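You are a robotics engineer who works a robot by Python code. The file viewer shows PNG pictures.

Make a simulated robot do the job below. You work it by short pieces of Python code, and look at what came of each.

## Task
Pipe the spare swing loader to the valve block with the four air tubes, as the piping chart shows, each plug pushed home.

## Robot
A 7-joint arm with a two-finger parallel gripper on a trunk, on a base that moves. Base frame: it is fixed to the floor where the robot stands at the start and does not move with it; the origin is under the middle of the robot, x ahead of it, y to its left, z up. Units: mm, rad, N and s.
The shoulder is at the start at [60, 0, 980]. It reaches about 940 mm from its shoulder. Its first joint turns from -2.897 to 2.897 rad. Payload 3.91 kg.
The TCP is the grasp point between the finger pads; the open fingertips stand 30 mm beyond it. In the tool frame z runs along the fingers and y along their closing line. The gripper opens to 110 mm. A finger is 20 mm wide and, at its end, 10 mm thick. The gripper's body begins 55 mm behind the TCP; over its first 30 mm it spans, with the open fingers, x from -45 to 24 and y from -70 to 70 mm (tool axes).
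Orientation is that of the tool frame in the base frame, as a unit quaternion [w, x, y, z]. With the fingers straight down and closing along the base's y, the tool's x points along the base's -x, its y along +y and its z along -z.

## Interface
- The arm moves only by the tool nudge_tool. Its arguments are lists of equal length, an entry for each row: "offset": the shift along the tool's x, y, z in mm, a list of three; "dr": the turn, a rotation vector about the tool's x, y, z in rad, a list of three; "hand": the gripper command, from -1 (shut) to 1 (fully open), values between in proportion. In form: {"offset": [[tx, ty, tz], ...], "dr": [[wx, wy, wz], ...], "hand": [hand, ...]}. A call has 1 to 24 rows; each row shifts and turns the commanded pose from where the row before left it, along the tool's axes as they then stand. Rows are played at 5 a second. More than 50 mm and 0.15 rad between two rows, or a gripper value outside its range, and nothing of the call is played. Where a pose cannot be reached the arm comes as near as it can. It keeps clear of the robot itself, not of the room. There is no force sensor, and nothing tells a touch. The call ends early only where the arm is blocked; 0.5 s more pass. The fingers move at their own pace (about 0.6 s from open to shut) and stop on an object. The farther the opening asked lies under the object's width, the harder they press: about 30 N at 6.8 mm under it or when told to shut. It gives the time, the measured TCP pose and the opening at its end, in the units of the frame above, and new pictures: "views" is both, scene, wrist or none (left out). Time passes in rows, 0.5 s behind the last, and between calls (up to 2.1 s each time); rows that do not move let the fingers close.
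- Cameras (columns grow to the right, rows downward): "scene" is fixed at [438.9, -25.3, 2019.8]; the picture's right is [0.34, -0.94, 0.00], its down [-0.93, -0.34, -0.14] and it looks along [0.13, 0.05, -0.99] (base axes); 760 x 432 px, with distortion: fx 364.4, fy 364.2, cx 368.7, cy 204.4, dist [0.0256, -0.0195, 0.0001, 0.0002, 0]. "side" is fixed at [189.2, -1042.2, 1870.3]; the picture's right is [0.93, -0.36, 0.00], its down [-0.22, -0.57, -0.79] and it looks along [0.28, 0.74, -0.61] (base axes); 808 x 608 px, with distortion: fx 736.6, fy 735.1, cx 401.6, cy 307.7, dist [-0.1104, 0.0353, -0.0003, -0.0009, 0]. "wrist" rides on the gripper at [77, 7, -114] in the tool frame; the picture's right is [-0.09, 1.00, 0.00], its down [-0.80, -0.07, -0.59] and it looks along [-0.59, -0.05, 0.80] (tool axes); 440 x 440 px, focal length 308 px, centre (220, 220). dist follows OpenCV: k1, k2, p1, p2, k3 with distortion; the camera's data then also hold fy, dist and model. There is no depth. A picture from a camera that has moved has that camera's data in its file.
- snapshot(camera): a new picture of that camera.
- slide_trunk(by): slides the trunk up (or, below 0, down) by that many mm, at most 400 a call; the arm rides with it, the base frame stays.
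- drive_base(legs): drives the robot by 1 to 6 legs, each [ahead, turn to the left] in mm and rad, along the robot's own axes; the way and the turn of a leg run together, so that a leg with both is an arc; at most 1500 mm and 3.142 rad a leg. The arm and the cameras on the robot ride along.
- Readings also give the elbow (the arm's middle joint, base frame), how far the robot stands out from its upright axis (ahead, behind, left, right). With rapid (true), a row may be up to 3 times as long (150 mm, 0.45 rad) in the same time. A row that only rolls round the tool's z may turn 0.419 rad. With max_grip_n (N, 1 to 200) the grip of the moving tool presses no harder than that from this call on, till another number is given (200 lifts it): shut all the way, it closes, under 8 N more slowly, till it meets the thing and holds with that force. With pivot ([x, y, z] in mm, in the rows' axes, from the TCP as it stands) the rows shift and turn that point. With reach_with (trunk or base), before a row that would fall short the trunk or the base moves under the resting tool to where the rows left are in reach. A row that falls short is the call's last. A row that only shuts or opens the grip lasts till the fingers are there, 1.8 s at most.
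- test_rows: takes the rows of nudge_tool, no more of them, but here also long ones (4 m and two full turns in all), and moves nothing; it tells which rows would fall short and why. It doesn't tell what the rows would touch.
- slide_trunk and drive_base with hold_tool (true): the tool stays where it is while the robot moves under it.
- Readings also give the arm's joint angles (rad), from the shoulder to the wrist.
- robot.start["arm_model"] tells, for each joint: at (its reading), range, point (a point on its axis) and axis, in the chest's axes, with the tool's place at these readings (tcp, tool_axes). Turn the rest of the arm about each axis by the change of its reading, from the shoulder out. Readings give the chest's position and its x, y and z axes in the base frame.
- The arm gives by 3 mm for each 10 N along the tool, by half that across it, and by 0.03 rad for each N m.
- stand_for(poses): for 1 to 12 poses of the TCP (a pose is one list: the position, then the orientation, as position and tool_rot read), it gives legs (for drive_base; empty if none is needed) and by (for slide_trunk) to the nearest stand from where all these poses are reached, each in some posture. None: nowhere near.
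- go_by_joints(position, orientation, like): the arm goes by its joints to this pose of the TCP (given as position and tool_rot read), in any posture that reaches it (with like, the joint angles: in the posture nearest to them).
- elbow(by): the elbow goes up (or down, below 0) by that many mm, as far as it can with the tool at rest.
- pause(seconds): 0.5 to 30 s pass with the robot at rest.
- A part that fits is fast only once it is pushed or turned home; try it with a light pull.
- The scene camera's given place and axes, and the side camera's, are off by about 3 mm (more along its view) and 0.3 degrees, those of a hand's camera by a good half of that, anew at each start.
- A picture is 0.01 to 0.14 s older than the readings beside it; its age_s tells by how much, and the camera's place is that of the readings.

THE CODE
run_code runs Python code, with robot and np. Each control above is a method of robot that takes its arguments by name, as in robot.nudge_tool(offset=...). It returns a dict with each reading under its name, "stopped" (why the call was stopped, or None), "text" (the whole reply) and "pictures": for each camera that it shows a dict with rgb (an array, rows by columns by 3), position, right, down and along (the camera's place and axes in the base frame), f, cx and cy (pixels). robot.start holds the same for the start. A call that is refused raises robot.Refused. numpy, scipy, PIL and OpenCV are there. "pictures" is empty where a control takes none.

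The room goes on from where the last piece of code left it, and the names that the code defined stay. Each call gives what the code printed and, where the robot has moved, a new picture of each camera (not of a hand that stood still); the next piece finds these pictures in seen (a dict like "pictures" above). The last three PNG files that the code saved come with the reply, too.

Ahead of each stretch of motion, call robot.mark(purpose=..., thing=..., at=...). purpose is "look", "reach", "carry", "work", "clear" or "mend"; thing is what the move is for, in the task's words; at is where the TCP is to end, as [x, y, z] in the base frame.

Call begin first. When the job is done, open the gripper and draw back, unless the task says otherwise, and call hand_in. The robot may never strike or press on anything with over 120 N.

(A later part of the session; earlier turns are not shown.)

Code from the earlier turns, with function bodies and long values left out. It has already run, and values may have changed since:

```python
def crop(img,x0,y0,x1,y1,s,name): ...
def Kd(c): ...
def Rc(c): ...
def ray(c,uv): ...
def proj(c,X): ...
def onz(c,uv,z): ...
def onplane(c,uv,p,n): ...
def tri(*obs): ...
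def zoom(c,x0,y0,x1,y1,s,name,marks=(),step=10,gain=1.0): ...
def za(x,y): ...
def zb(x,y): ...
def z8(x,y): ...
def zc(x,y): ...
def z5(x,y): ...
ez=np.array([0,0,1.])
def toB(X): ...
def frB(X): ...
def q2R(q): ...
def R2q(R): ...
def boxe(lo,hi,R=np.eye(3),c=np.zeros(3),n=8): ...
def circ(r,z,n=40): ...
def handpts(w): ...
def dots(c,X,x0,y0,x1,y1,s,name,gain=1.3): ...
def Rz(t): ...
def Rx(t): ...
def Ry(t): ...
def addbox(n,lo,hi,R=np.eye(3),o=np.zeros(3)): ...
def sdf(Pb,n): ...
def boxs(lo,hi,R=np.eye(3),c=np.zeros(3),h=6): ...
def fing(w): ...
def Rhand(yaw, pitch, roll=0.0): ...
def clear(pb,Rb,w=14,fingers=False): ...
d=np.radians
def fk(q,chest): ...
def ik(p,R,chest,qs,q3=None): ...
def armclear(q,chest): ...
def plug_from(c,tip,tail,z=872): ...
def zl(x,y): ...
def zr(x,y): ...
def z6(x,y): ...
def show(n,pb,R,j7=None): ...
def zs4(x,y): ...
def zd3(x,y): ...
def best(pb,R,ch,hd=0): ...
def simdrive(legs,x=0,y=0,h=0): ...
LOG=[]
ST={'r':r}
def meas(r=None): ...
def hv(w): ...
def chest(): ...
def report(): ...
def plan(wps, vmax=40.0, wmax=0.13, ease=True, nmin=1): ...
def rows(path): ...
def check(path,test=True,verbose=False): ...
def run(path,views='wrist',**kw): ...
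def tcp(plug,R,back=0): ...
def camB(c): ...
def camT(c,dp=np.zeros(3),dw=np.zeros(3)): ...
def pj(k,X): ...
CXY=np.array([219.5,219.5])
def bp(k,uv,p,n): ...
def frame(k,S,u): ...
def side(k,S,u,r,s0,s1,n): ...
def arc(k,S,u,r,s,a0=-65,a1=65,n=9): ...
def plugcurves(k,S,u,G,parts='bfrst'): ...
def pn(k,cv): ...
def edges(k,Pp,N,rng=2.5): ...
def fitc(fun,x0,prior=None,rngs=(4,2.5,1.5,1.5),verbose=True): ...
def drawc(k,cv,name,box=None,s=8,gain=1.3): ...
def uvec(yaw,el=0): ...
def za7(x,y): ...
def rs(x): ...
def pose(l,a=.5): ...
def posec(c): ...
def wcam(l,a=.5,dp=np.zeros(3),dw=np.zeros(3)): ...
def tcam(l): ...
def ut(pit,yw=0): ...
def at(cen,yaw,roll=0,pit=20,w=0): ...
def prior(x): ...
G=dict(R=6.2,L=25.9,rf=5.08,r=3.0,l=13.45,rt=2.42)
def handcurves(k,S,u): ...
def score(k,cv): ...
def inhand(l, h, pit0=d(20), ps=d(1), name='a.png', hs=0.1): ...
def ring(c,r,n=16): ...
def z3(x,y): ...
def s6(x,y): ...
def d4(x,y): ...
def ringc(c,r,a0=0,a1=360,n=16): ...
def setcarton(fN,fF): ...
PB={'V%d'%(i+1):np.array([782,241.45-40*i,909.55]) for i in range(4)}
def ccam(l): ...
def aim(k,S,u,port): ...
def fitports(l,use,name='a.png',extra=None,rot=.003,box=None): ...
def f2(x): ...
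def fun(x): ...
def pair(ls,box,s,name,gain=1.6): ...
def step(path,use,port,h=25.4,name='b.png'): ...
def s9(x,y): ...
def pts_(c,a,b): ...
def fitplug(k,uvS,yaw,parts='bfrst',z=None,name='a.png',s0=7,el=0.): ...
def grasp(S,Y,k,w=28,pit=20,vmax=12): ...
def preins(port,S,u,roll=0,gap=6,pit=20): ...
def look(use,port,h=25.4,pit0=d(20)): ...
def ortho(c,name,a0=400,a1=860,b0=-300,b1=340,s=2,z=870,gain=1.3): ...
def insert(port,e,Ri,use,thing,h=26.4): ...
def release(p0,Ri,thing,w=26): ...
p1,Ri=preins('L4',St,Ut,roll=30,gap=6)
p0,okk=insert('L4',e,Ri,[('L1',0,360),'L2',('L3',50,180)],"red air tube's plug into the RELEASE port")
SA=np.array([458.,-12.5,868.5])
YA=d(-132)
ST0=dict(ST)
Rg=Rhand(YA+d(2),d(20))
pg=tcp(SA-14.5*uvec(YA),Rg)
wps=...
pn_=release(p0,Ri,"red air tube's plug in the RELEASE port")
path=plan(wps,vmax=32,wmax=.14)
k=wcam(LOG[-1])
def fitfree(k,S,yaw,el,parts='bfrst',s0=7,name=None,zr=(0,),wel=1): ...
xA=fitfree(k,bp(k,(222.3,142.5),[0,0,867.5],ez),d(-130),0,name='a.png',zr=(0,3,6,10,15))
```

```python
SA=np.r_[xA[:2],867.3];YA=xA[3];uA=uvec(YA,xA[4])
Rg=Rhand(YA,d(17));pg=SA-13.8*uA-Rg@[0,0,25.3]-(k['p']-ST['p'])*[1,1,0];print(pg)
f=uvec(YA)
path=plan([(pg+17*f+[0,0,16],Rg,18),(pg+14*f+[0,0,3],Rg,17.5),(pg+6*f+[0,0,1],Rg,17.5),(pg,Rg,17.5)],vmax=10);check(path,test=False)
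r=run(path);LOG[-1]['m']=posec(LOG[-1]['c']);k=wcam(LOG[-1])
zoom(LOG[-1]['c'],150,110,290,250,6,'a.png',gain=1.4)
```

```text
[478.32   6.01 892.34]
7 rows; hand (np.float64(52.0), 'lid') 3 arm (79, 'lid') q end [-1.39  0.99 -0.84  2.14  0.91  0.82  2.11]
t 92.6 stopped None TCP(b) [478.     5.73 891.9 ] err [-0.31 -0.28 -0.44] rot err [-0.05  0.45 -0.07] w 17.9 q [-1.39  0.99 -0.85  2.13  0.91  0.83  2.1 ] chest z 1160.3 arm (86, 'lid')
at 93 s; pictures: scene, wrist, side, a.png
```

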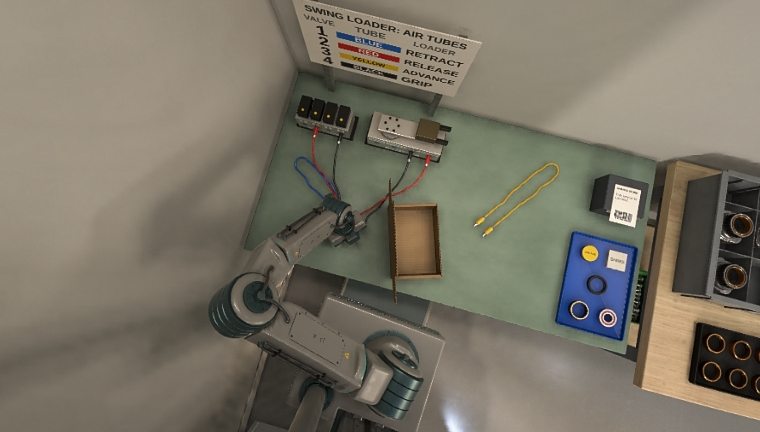

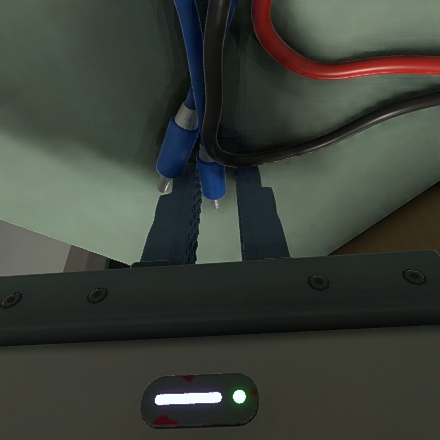

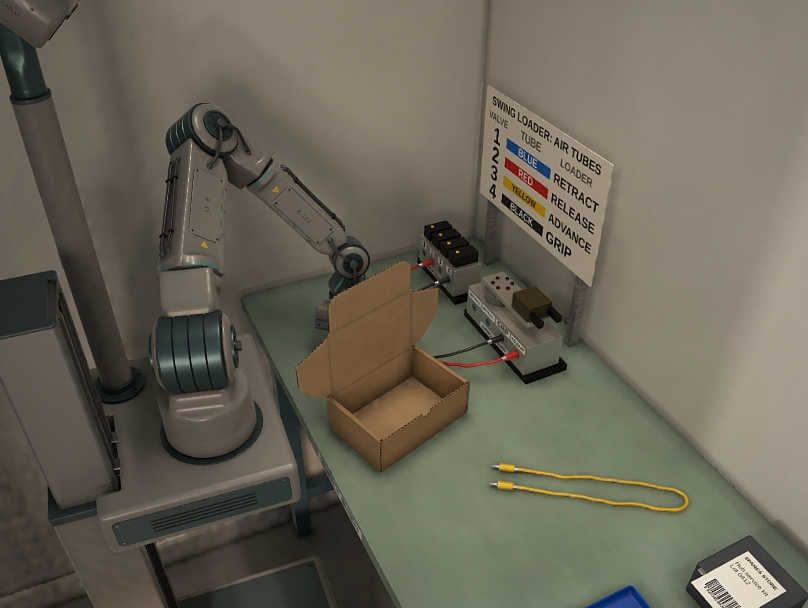

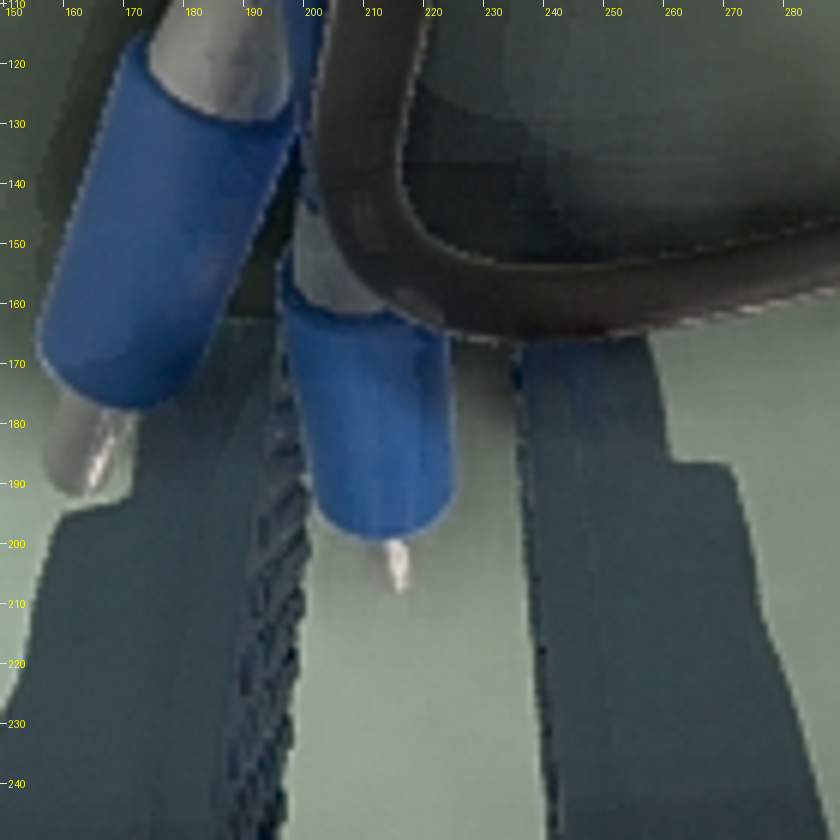

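```python
k0=wcam(LOG[-2]);k=wcam(LOG[-1])
for z in (870,878,886): print(z,'black apex',bp(k0,(252,113.3),[0,0,z],ez),bp(k,(237,159.5),[0,0,z],ez),'| black left',bp(k0,(226,90),[0,0,z],ez),bp(k,(209,135),[0,0,z],ez))
print('red apex',bp(k0,(322,18),[0,0,878],ez),bp(k,(322,72),[0,0,878],ez))
xA2=fitfree(k,bp(k,(213.5,192.5),[0,0,867.5],ez),YA,d(-3),name=None,zr=(0,3),parts='bfr')
xB2=fitfree(k,bp(k,(168,170),[0,0,867.5],ez),d(-155),0,name=None,zr=(0,5,10,15,20),parts='bfr')
for x in (xA2,xB2): print(k['R'].T@(x[:3]-k['p']))
```

```text
870 black apex [490.18  -5.17 870.  ] [491.23   5.71 870.  ] | black left [489.99  15.53 870.  ] [492.98  24.48 870.  ]
878 black apex [493.61   0.05 878.  ] [496.07  11.34 878.  ] | black left [493.43  19.59 878.  ] [497.68  28.7  878.  ]
886 black apex [497.03   5.26 886.  ] [500.9   16.97 886.  ] | black left [496.87  23.65 886.  ] [502.38  32.91 886.  ]
red apex [542.64  15.01 878.  ] [541.52  18.01 878.  ]
rms 0.44 med 0.18
shoulder [469.02   0.53 870.42] yaw,elev [-133.67   -3.85]
code15:15: RuntimeWarning: invalid value encountered in sqrt
  v,w,D=frame(k,S,u);sn=r/D;cs=np.sqrt(1-sn*sn);s=np.linspace(s0,s1,n)[:,None]
rms 0.25 med 0.14
shoulder [470.73  28.51 875.13] yaw,elev [-158.71    1.09]
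[-3.07 -2.65 24.14]
[ 16.51 -20.1   13.19]
at 93 s; pictures: none, as the robot has not moved
```

```python
robot.mark(purpose="mend",thing="blue air tube's first plug (draw it out from under the black loop)",at=frB([460,-22,892.3]).round().tolist())
pc=ST['p']+ST['R']@[0,-1.5,0];Rc_=ST['R'].copy()
R2=Rhand(d(-120),d(18));p2=np.array([450,-32,892.4]);f=uvec(d(-120))
run([(pc,Rc_,0)],views=None)
r=run(plan([(p2,R2,0)],vmax=16));LOG[-1]['m']=posec(LOG[-1]['c']);k=wcam(LOG[-1])
zoom(LOG[-1]['c'],130,40,310,250,4,'a.png',gain=1.4)
```

```text
t 93.4 stopped None TCP(b) [478.49   7.8  890.5 ] err [ 1.29  0.79 -1.84] rot err [-0.11  0.31 -0.05] w 11.5 q [-1.39  0.99 -0.85  2.13  0.91  0.83  2.1 ] chest z 1160.3 arm (86, 'lid')
t 94.5 stopped None TCP(b) [451.44 -30.85 892.1 ] err [ 1.44  1.15 -0.3 ] rot err [ 0.23 -0.13  0.03] w 11.5 q [-1.38  0.93 -0.81  2.28  0.9   0.66  1.87] chest z 1160.3 arm (68, 'lid')
at 95 s; pictures: scene, wrist, side, a.png
```

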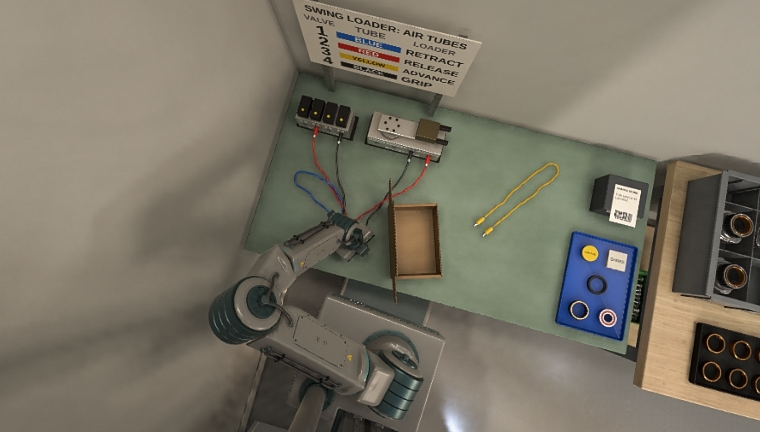

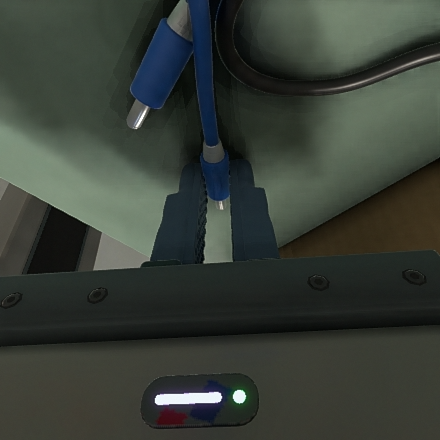

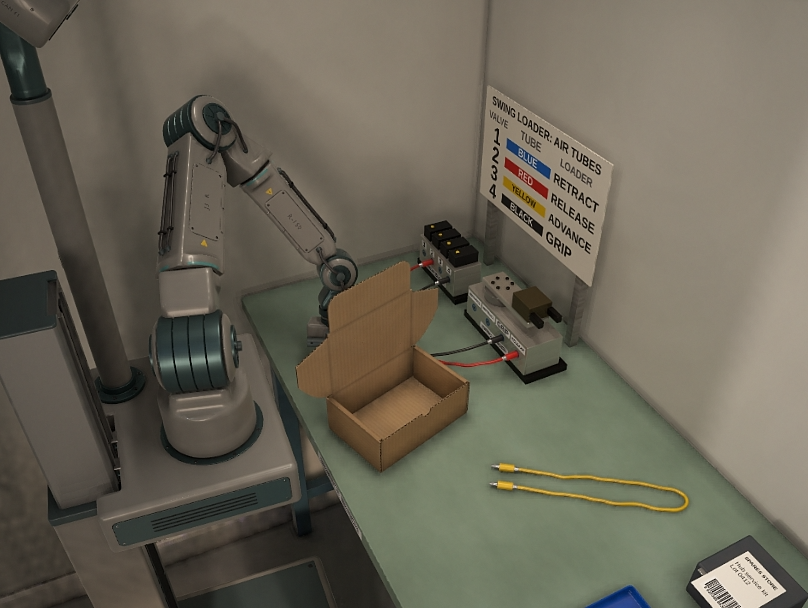

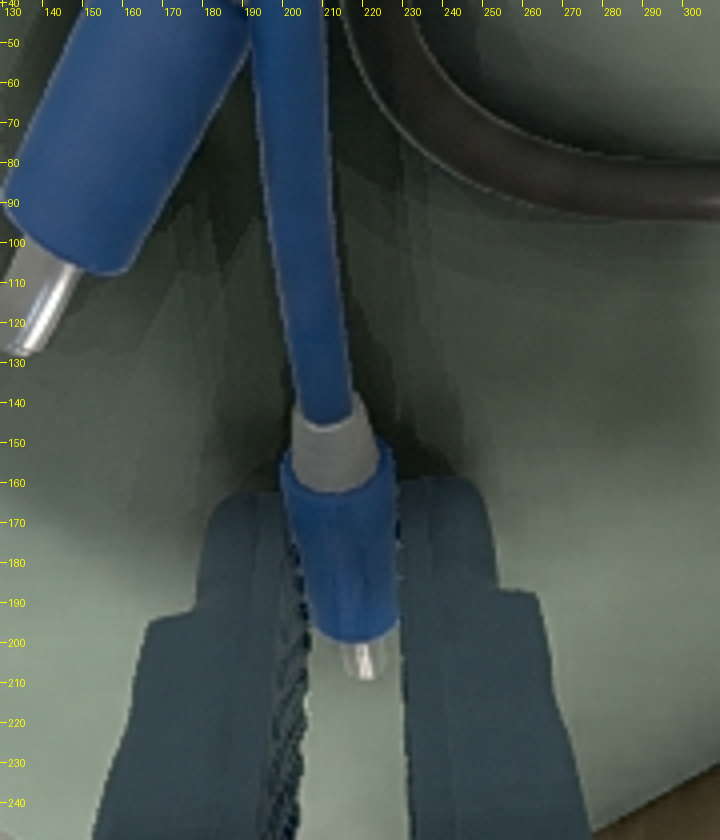

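```python
R3=Rhand(d(-120),d(18));p3=p2-10*f
r=run([(p2,R2,19),(p3,R3,19)]);LOG[-1]['m']=posec(LOG[-1]['c']);k=wcam(LOG[-1])
zoom(LOG[-1]['c'],160,110,280,250,6,'a.png',gain=1.4)
```

```text
t 96.3 stopped None TCP(b) [455.66 -24.1  893.4 ] err [ 0.66 -0.76  1.  ] rot err [ 0.06 -0.09 -0.06] w 18.7 q [-1.4   0.94 -0.82  2.26  0.88  0.68  1.9 ] chest z 1160.3 arm (75, 'lid')
at 96 s; pictures: scene, wrist, side, a.png
```

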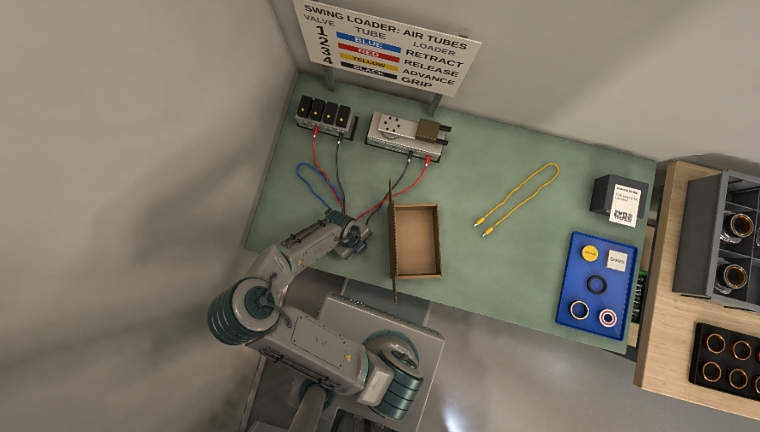

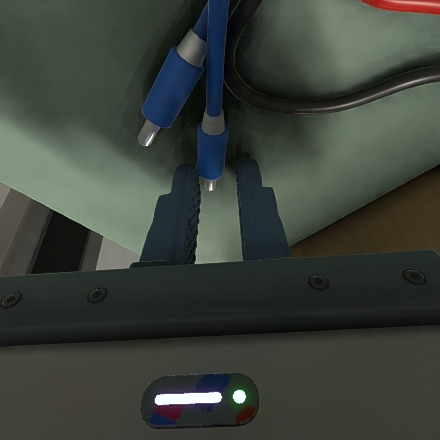

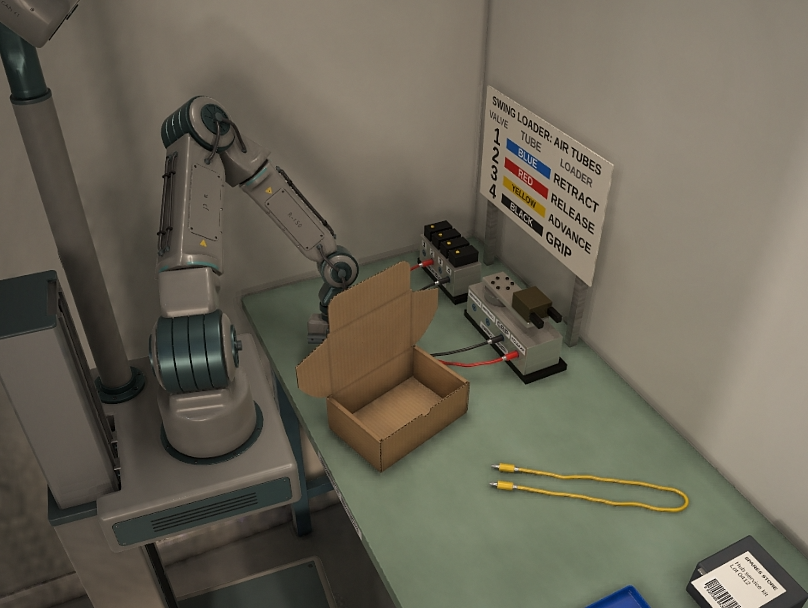

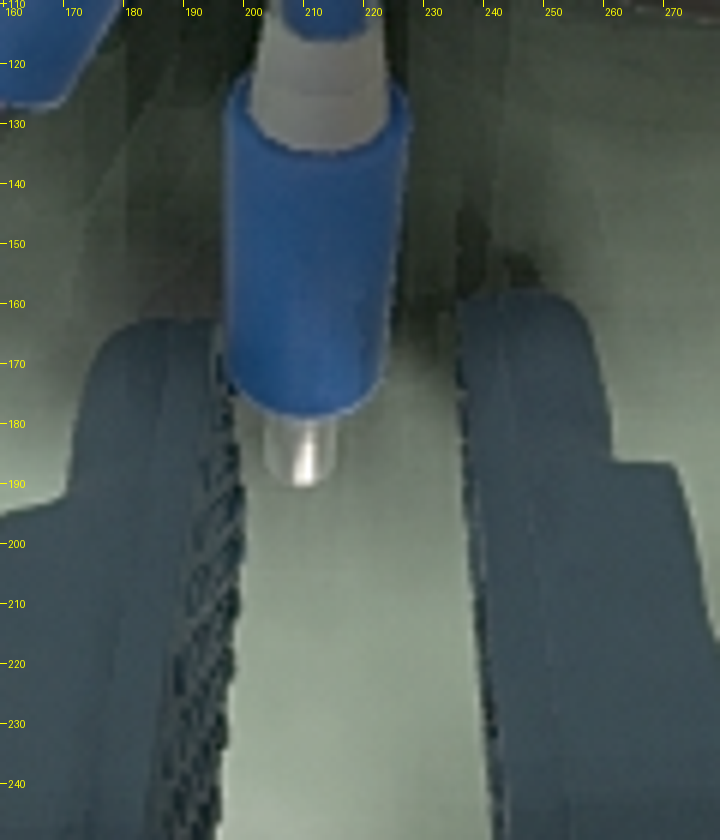

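```python
import warnings;warnings.filterwarnings('ignore')
xA=fitfree(k,bp(k,(210.3,171.5),[0,0,867.5],ez),d(-125),d(-3),name='a.png',zr=(0,3,6),s0=8)
xB=fitfree(k,bp(k,(155,115),[0,0,867.5],ez),d(-150),0,name='b.png',zr=(0,5,10,15),s0=6)
uA=uvec(xA[3]);lA=np.cross(ez,uA)
def inA(X): D=np.array(X)-xA[:3];return np.round([D@uA,D@lA,X[2]],1)
uB=uvec(xB[3],xB[4])
for n,s in (('B tip',13.4),('B shoulder',0),('B rear',-26)): print(n,inA(xB[:3]+s*uB))
for z in (868,876):
    print(z,[inA(bp(k,uv,[0,0,z],ez)) for uv in [(232,60),(243,90),(275,105),(320,103)]])
```

```text
rms 0.34 med 0.12
shoulder [456.73 -17.14 871.93] yaw,elev [-128.26   -4.66]
rms 0.45 med 0.16
shoulder [455.33  17.67 872.46] yaw,elev [-155.96   -5.51]
B tip [-14.7 -28.8 871.2]
B shoulder [-26.5 -22.7 872.5]
B rear [-49.4 -10.6 875. ]
868 [array([-48.6,   5.8, 868. ]), array([-37.6,  11. , 868. ]), array([-31.8,  24.4, 868. ]), array([-33.4,  42. , 868. ])]
876 [array([-52.7,   5. , 876. ]), array([-42.5,   9.8, 876. ]), array([-37.1,  22.2, 876. ]), array([-38.6,  38.5, 876. ])]
at 96 s; pictures: a.png, b.png
```

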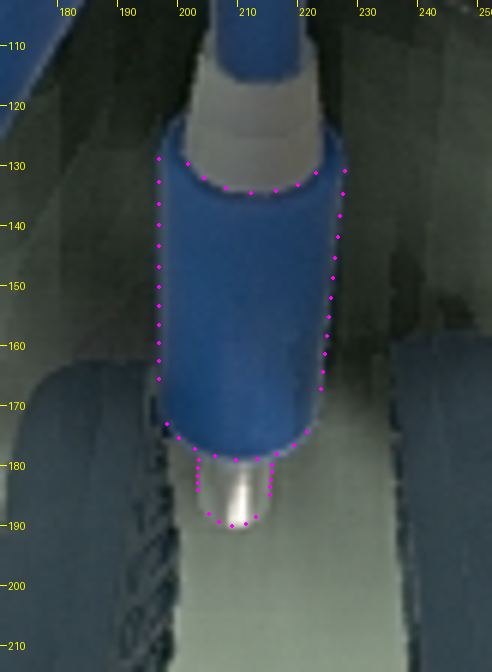

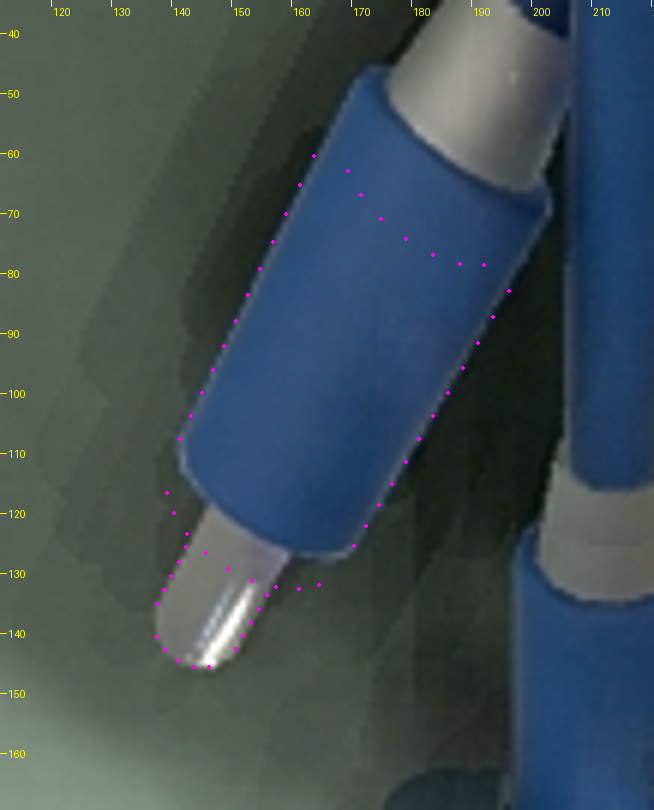

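```python
YA=xA[3];Rg=Rhand(YA,d(16.5));cA=xA[:3]-14.5*uvec(YA,xA[4]);pg=cA-Rg@[0,0,21];pg[2]=893;pg-=(k['p']-ST['p'])*[1,1,0];print(pg,ST['p'])
r=run(plan([((ST['p']+pg)/2+Rg@[0,-1,0],Rg,20),(pg,Rg,20)],vmax=10));LOG[-1]['m']=posec(LOG[-1]['c']);k1=k;k=wcam(LOG[-1])
def f2(y): return [(k1,plugcurves(k1,y[:3],uvec(y[3],y[4]),dict(G,s0=8),'bfrst')),(k,plugcurves(k,y[:3]+y[5:8],uvec(y[3],y[4]),dict(G,s0=9),'frst')+side(k,y[:3]+y[5:8],uvec(y[3],y[4]),G['R'],-22,-2,10))]
xA2=fitfree(k,xA[:3],YA,xA[4],name='a.png',zr=(0,),s0=9);print('in tool',k['R'].T@(xA2[:3]-k['p']))
y=fitc(f2,np.r_[xA,xA2[:3]-xA[:3]],lambda y:y[5:8]*.3,rngs=(1.5,1.2));print(y[:3],np.degrees(y[3:5]),y[5:])
```

```text
[468.74  -1.06 893.  ] [455.   -23.34 892.4 ]
t 97.5 stopped None TCP(b) [467.49  -1.86 891.5 ] err [-1.26 -0.8  -1.5 ] rot err [0.05 0.   0.12] w 19.4 q [-1.39  0.96 -0.83  2.19  0.91  0.76  2.03] chest z 1160.3 arm (84, 'lid')
rms 0.62 med 0.2
shoulder [453.21 -22.53 866.71] yaw,elev [-128.61   -1.86]
in tool [-17.53   1.3   32.29]
rms 0.46 med 0.27
[455.92 -18.25 870.74] [-128.4    -3.66] [ 0.16 -0.99 -0.7 ]
at 97 s; pictures: scene, wrist, side, a.png
```

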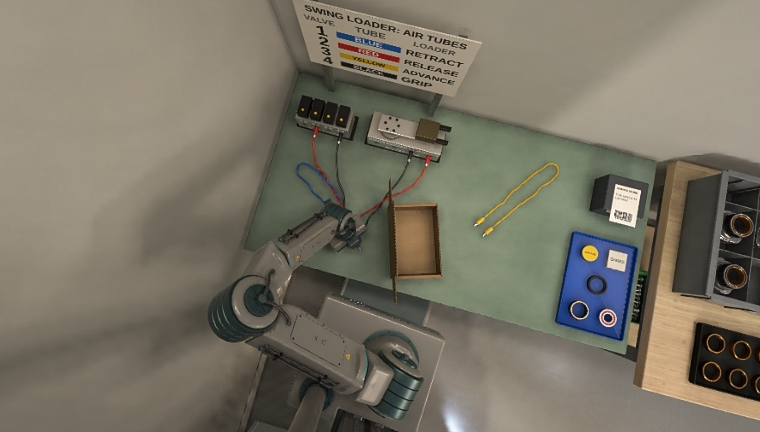

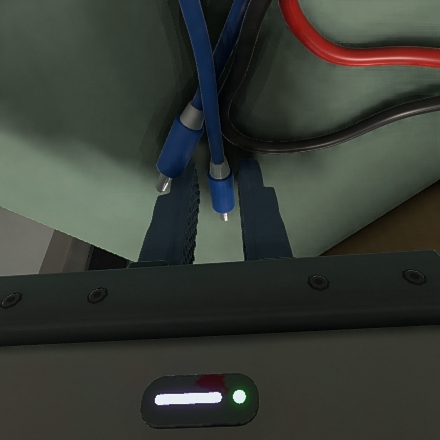

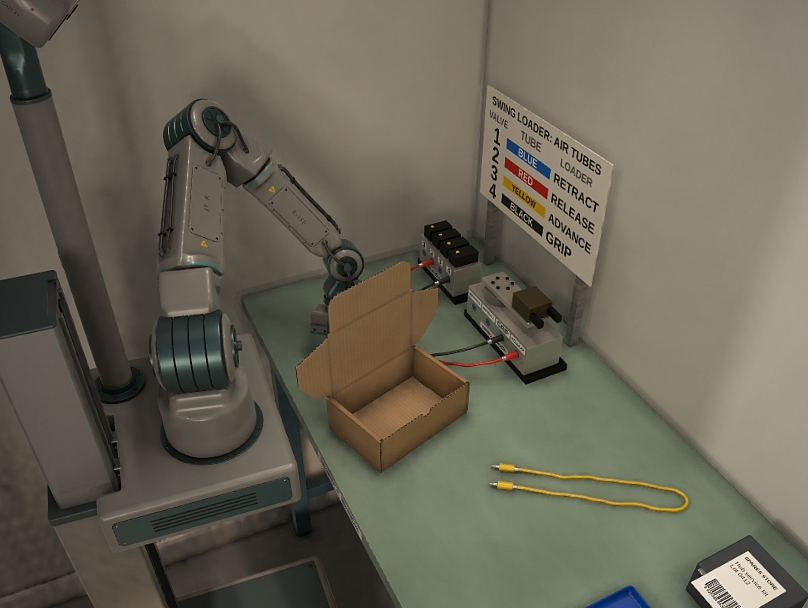

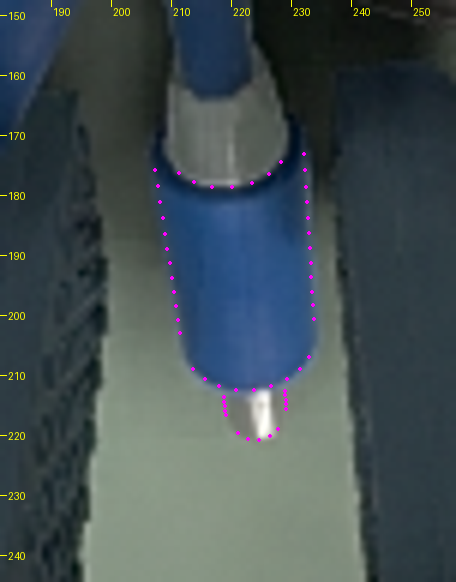

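```python
lopen=LOG[-1]
r=run([(ST['p'],ST['R'],0)]);LOG[-1]['m']=posec(LOG[-1]['c'])
def lum(k):
    y=k['rgb'].astype(float)@[.299,.587,.114];k=dict(k);k['f']=np.repeat(y[...,None],3,2)*1.5;return k
def prof(l,v,u0,u1):
    y=l['c']['rgb'].astype(float)@[.299,.587,.114];return y[v-1:v+2,u0:u1].mean(0).round().astype(int)
for v in (185,195): print(v,prof(lopen,v,203,239))
print('black open',prof(LOG[2],185,199,235));print('black open',prof(LOG[2],195,199,235))
redl=[l for l in LOG if abs(l['p'][0]-712.4)<.5 and abs(l['p'][1]-93.6)<.5][0]
pair([redl,LOG[4],LOG[-1]],(198,150,236,228),11,'a.png',gain=1.7)
St,Ut=inhand(LOG[-1],25,name=None)
```

```text
t 98.0 stopped None TCP(b) [467.5   -1.66 891.4 ] err [-1.24 -0.6  -1.6 ] rot err [0.05 0.   0.12] w 11.5 q [-1.39  0.96 -0.83  2.19  0.91  0.76  2.03] chest z 1160.3 arm (84, 'lid')
185 [48 47 45 45 41 42 43 41 41 41 41 43 45 49 53 57 60 64 62 57 59 58 56 50 45 44 35 35 38 44 64 53 57 59 51 24]
195 [75 73 71 69 70 70 67 63 44 42 42 43 43 48 48 49 51 53 54 57 54 57 58 57 56 56 57 56 54 56 60 82 79 80 83 51]
black open [73 73 73 72 72 75 53 34 34 30 29 29 31 32 33 34 34 34 34 32 30 28 29 28 28 29 26 31 34 43 79 91 90 91 92 93]
black open [ 94  95  93  92  91  92  94  99  54  36  32  30  30  30  32  33  35  35  37  36  36  35  34  33  33  34  31  32  34  37  45  95 105 103 105 106]
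rms 0.57 med 0.42
in hand S [-16.95  -0.65  31.29] h 25.02 pitch,yaw [20.3   0.45] tip px [221.38 217.26]
at 98 s; pictures: scene, wrist, side, a.png
```

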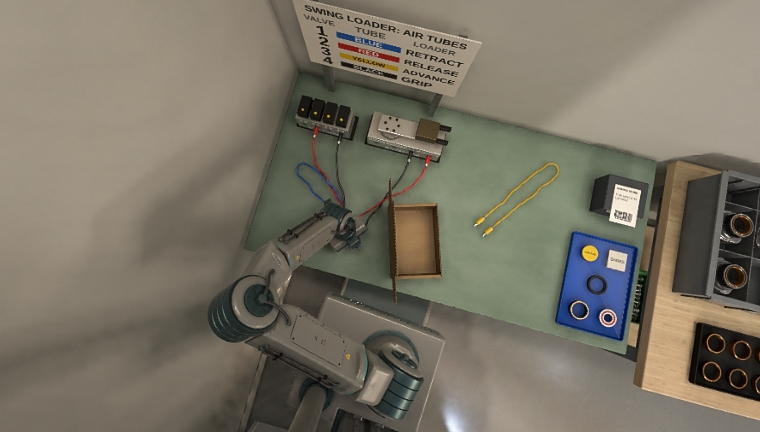

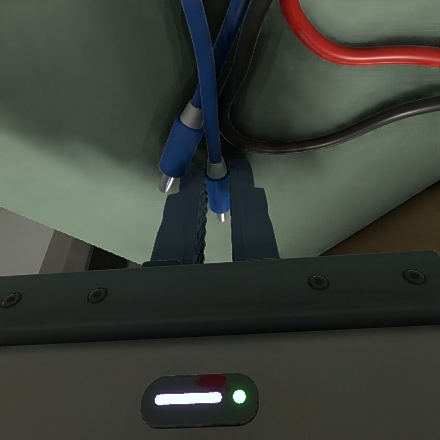

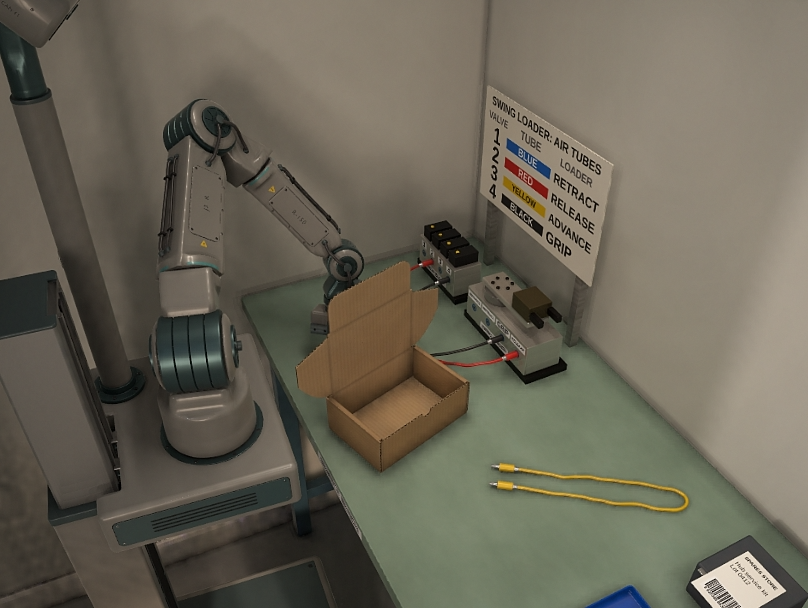

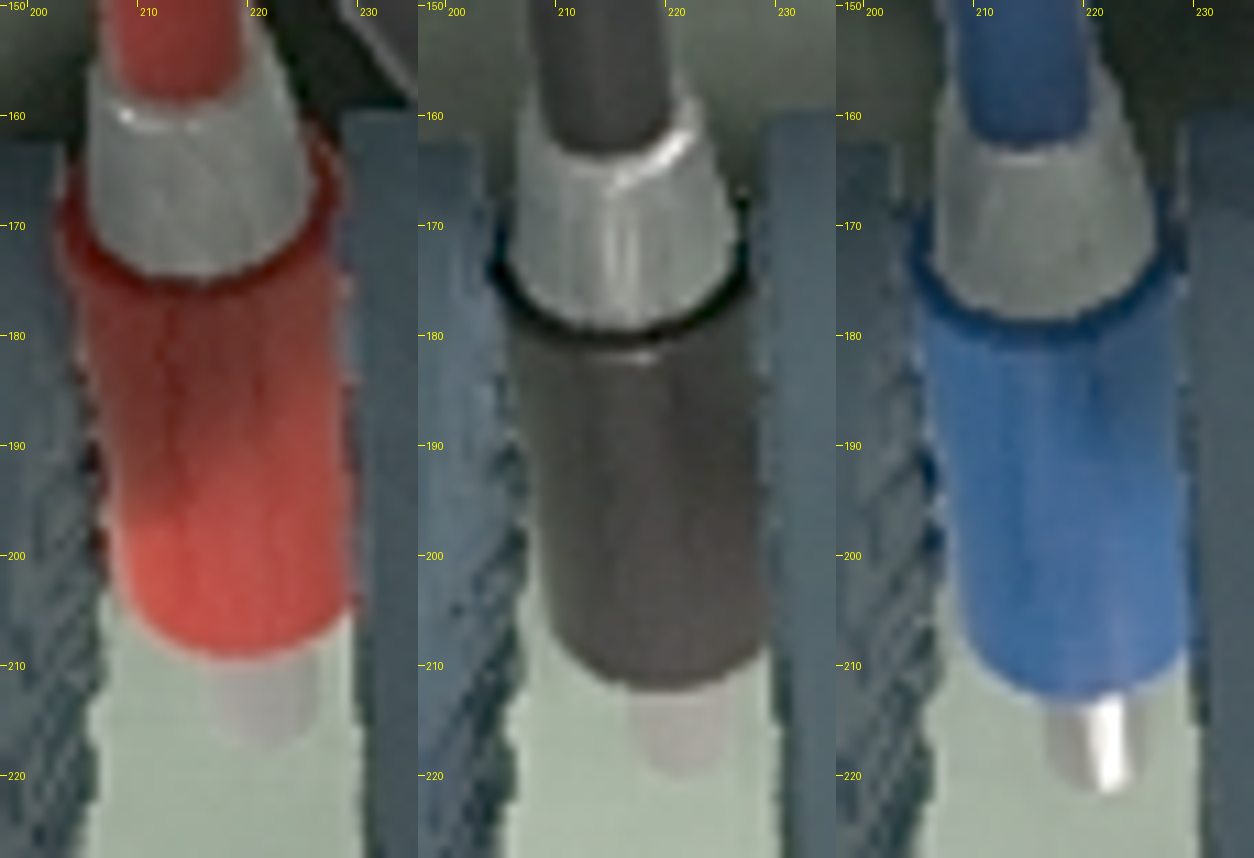

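```python
HH=25.0;ZP=25.0
St,Ut=inhand(LOG[-1],HH,pit0=d(18.7),name=None)
p1,Ri=preins('V1',St,Ut,gap=8,pit=19)
wps=[at([460,-12,900],-127,0,17),at([490,-8,955],-114,0,17),at([575,0,985],-88,0,17),at([670,20,985],-58,0,17),at([718,95,975],-30,0,18),at([728,190,950],-8,0,19),(p1-[10,2,-4],Ri,0),(p1,Ri,0)]
path=plan(wps,vmax=30,wmax=.135);check(path,test=False)
robot.mark(purpose="carry",thing="blue air tube's first plug to valve port 1",at=frB(p1).round().tolist())
r=run(path);LOG[-1]['m']=posec(LOG[-1]['c'])
St,Ut=inhand(LOG[-1],HH,pit0=d(18.7),name=None)
UV1=['V3',('V1',20,185),('V4',50,170)]
k=fitports(LOG[-1],UV1,box=(20,140,300,280));e=aim(k,St,Ut,'V1')
s=robot.snapshot(camera='scene');ortho(s['pictures']['scene'],'b.png',a0=380,b0=-200)
```

```text
rms 0.55 med 0.2
in hand S [-16.26  -0.59  30.29] h 24.97 pitch,yaw [18.11 -1.33] tip px [220.71 218.09]
21 rows; hand (np.float64(28.0), 'valve') 20 arm (48, 'wallL') q end [-1.03  1.11 -0.44  1.17  0.26  0.67  0.6 ]
t 102.7 stopped None TCP(b) [735.77 240.25 929.2 ] err [ 0.46 -2.11 -3.49] rot err [ 0.03 -0.02  0.25] w 11.5 q [-1.02  1.11 -0.43  1.18  0.25  0.66  0.6 ] chest z 1158.9 arm (51, 'wallL')
rms 0.34 med 0.19
in hand S [-16.39  -0.26  30.09] h 24.96 pitch,yaw [17.38 -0.43] tip px [221.66 218.64]
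rms 0.14 med 0.09
hand shift [ 1.33 -2.05 -4.46] turn [0.02 0.03 0.36] | read [ 0.23 -2.14 -4.2 ] [0.07 0.01 0.19]
tip-port [-6.62 -1.26 -4.07] axis yaw,elev [-0.07  1.6 ]
at 103 s; pictures: scene, wrist, side, a.png, b.png
```

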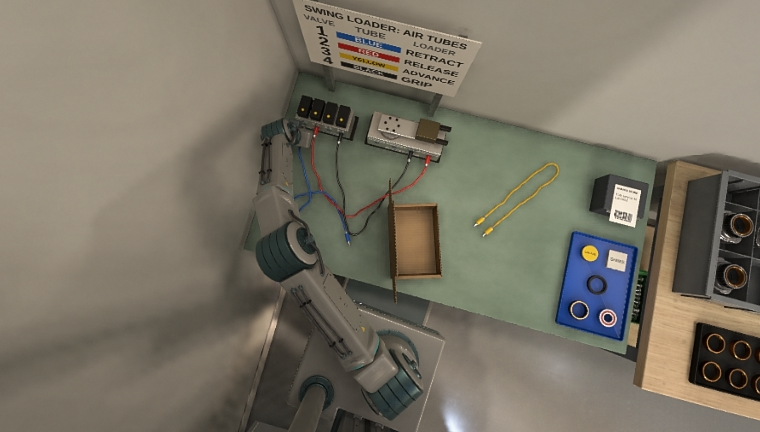

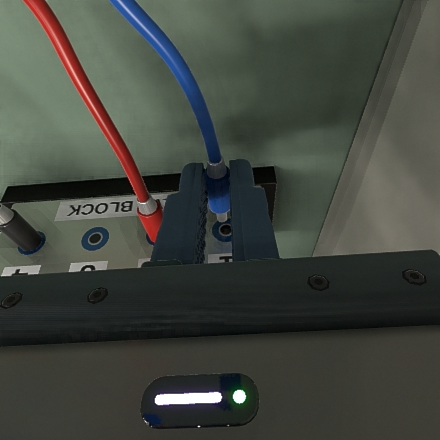

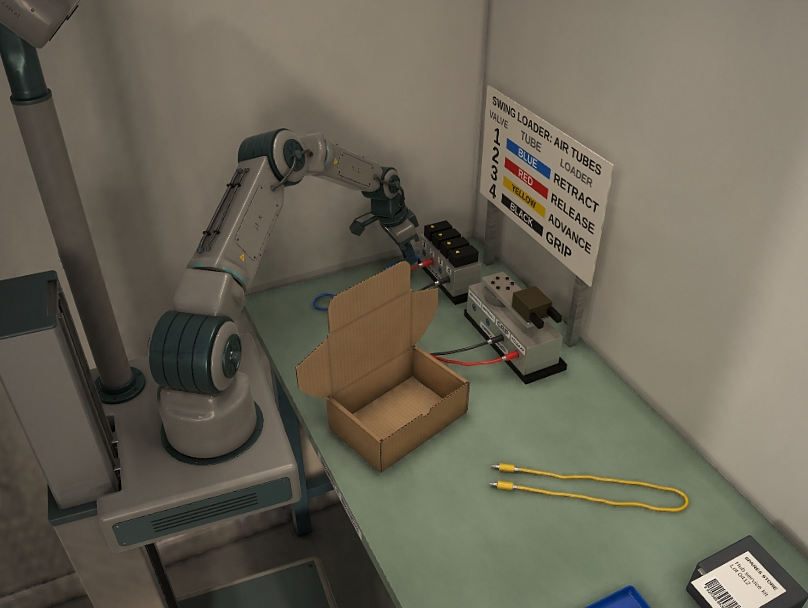

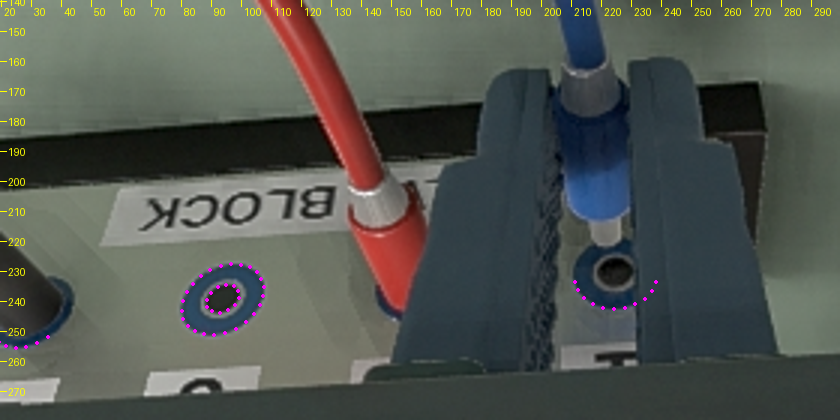

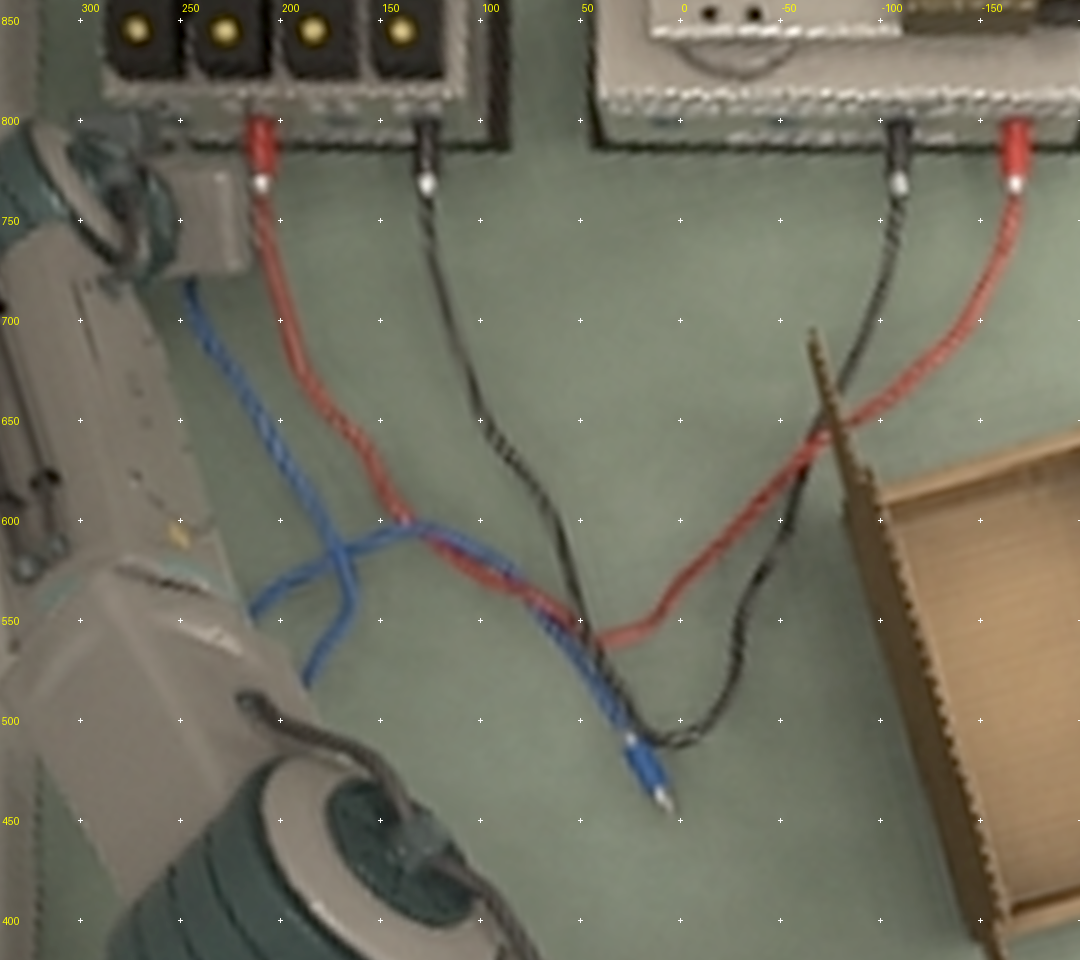

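```python
Rn=Rhand(0,d(18));tipT=St+G['l']*Ut
p1=ST['p']+ST['R']@tipT-Rn@tipT-e+[-2.5,0,.4];Ri=Rn
robot.mark(purpose="work",thing="blue air tube's plug into valve port 1",at=frB(p1+[15,0,0]).round().tolist())
r=run([(p1,Ri,0)]);LOG[-1]['m']=posec(LOG[-1]['c'])
St,Ut=inhand(LOG[-1],HH,pit0=d(18),name=None)
k=fitports(LOG[-1],['V3',('V1',60,185),('V4',50,170)],name=None);e=aim(k,St,Ut,'V1')
zoom(LOG[-1]['c'],195,190,245,245,10,'b.png',gain=1.5,marks=[pj(k,PB['V1'])[0]])
```

```text
t 103.8 stopped None TCP(b) [742.11 241.59 934.7 ] err [ 2.28 -2.02 -3.13] rot err [-0.13 -0.07  0.1 ] w 11.5 q [-1.    1.11 -0.43  1.13  0.25  0.71  0.59] chest z 1158.9 arm (50, 'wallL')
rms 0.38 med 0.26
in hand S [-16.34  -0.26  30.13] h 24.96 pitch,yaw [17.56 -0.26] tip px [221.72 218.46]
rms 0.14 med 0.08
hand shift [ 1.91 -1.78 -3.15] turn [-0.27 -0.12  0.38] | read [ 1.47 -2.21 -2.3 ] [-0.18 -0.08  0.17]
tip-port [-1.9  0.2  1.7] axis yaw,elev [0.12 0.56]
at 104 s; pictures: scene, wrist, side, b.png
```

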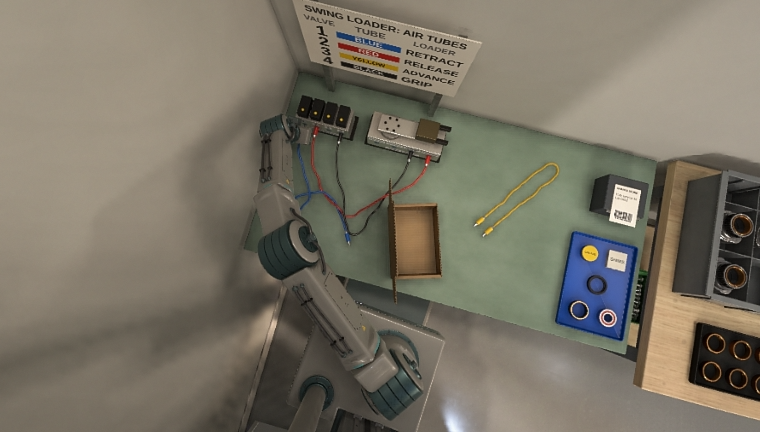

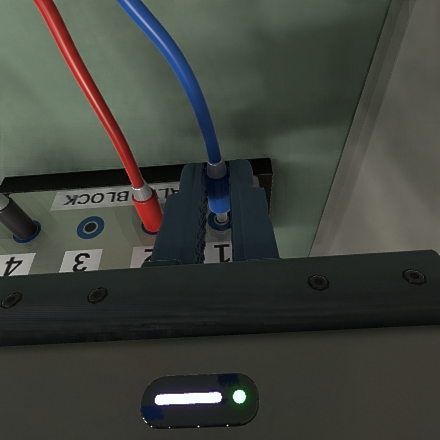

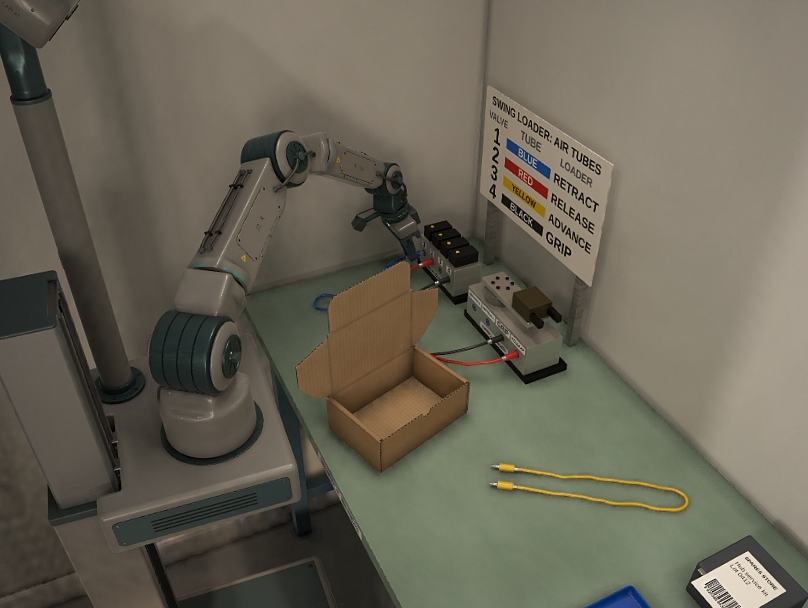

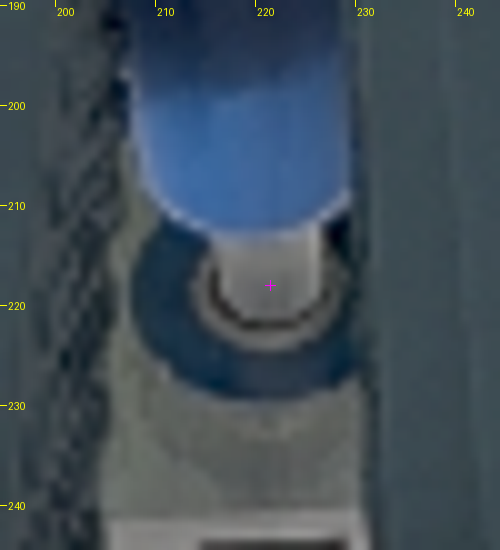

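```python
def insert(port,e,Ri,use,thing,h=26.4,pit0=d(20),aimup=.4):
    up=Ri@[0,0,-1];up[0]=0;up/=np.linalg.norm(up)
    p0=ST['p']-e+aimup*up
    robot.mark(purpose="work",thing=thing,at=frB(p0+[13,0,0]).round().tolist())
    run([(p0+[s,0,0],Ri,0) for s in ((min(-2.5,e[0]+3),) if e[0]<-3 else ())+(-.5,2,4.5,7)])
    e1=look(use,port,h,pit0)
    if e1[0]<-11.5 or np.linalg.norm(e1[1:])>2.8: print('NOT STARTED');return p0,False
    run([(p0+[s,0,0]-z*up,Ri,0) for s,z in ((10,.3),(13,.6),(16,.9),(19,1),(21.5,1),(23.5,1))])
    e2=look(use,port,h,pit0)
    if e2[0]<-1.8: print('NOT HOME');pair(LOG[-2:],(195,150,240,235),8,'b.png');return p0,False
    run([(p0+[s,0,0]-z*up,Ri,0) for s,z in ((17.5,.5),(13.2,0),(10.2,-.2))])
    e3=look(use,port,h,pit0);pair(LOG[-3:],(195,180,240,235),7,'b.png')
    return p0,abs(e3[0]-e2[0])<.8
p0,okk=insert('V1',e,Ri,['V3',('V4',50,170),('V1',75,150)],"blue air tube's plug into valve port 1",h=HH,pit0=d(18),aimup=.6);print(okk)
```

```text
t 105.2 stopped None TCP(b) [747.43 241.51 934.3 ] err [-1.31 -1.9  -2.43] rot err [-0.32  0.28 -0.05] w 11.5 q [-0.99  1.13 -0.43  1.09  0.25  0.74  0.59] chest z 1158.9 arm (49, 'wallL')
rms 0.5 med 0.24
in hand S [-16.33  -0.34  30.17] h 24.94 pitch,yaw [17.75 -0.39] tip px [221.52 218.37]
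rms 0.14 med 0.08
hand shift [-1.56 -1.71 -3.21] turn [-0.55  0.18  0.05] | read [-2.31 -1.91 -2.69] [-0.37  0.21 -0.  ]
   >>> shoulder-port [-10.04  -0.3    0.25]
t 106.5 stopped None TCP(b) [756.23 243.44 934.6 ] err [-9.01  0.03 -1.13] rot err [-0.62  0.76 -0.21] w 11.5 q [-0.97  1.16 -0.42  1.02  0.25  0.79  0.59] chest z 1159.4 arm (48, 'wallL')
rms 0.23 med 0.09
in hand S [-16.43  -0.53  30.05] h 24.98 pitch,yaw [17.15 -1.14] tip px [220.93 218.87]
rms 0.17 med 0.1
hand shift [-8.69 -1.7  -1.72] turn [-0.7   0.66  0.24] | read [-9.47 -0.9  -0.9 ] [-0.66  0.79 -0.14]
   >>> shoulder-port [-0.81 -0.45  0.68]
t 107.5 stopped None TCP(b) [755.8  243.08 934.1 ] err [ 3.86 -0.33 -2.83] rot err [-0.35 -0.19 -0.04] w 11.5 q [-0.98  1.14 -0.43  1.07  0.24  0.74  0.59] chest z 1159.3 arm (49, 'wallL')
rms 0.21 med 0.12
in hand S [-16.53  -0.45  29.96] h 24.97 pitch,yaw [16.79 -0.98] tip px [221.14 219.18]
rms 0.17 med 0.12
hand shift [ 4.02 -1.64 -3.21] turn [-0.31 -0.35  0.17] | read [ 4.12 -1.5  -2.61] [-0.29 -0.23 -0.02]
   >>> shoulder-port [-0.92 -0.18  0.94]
True
at 108 s; pictures: scene, wrist, side, b.png
```

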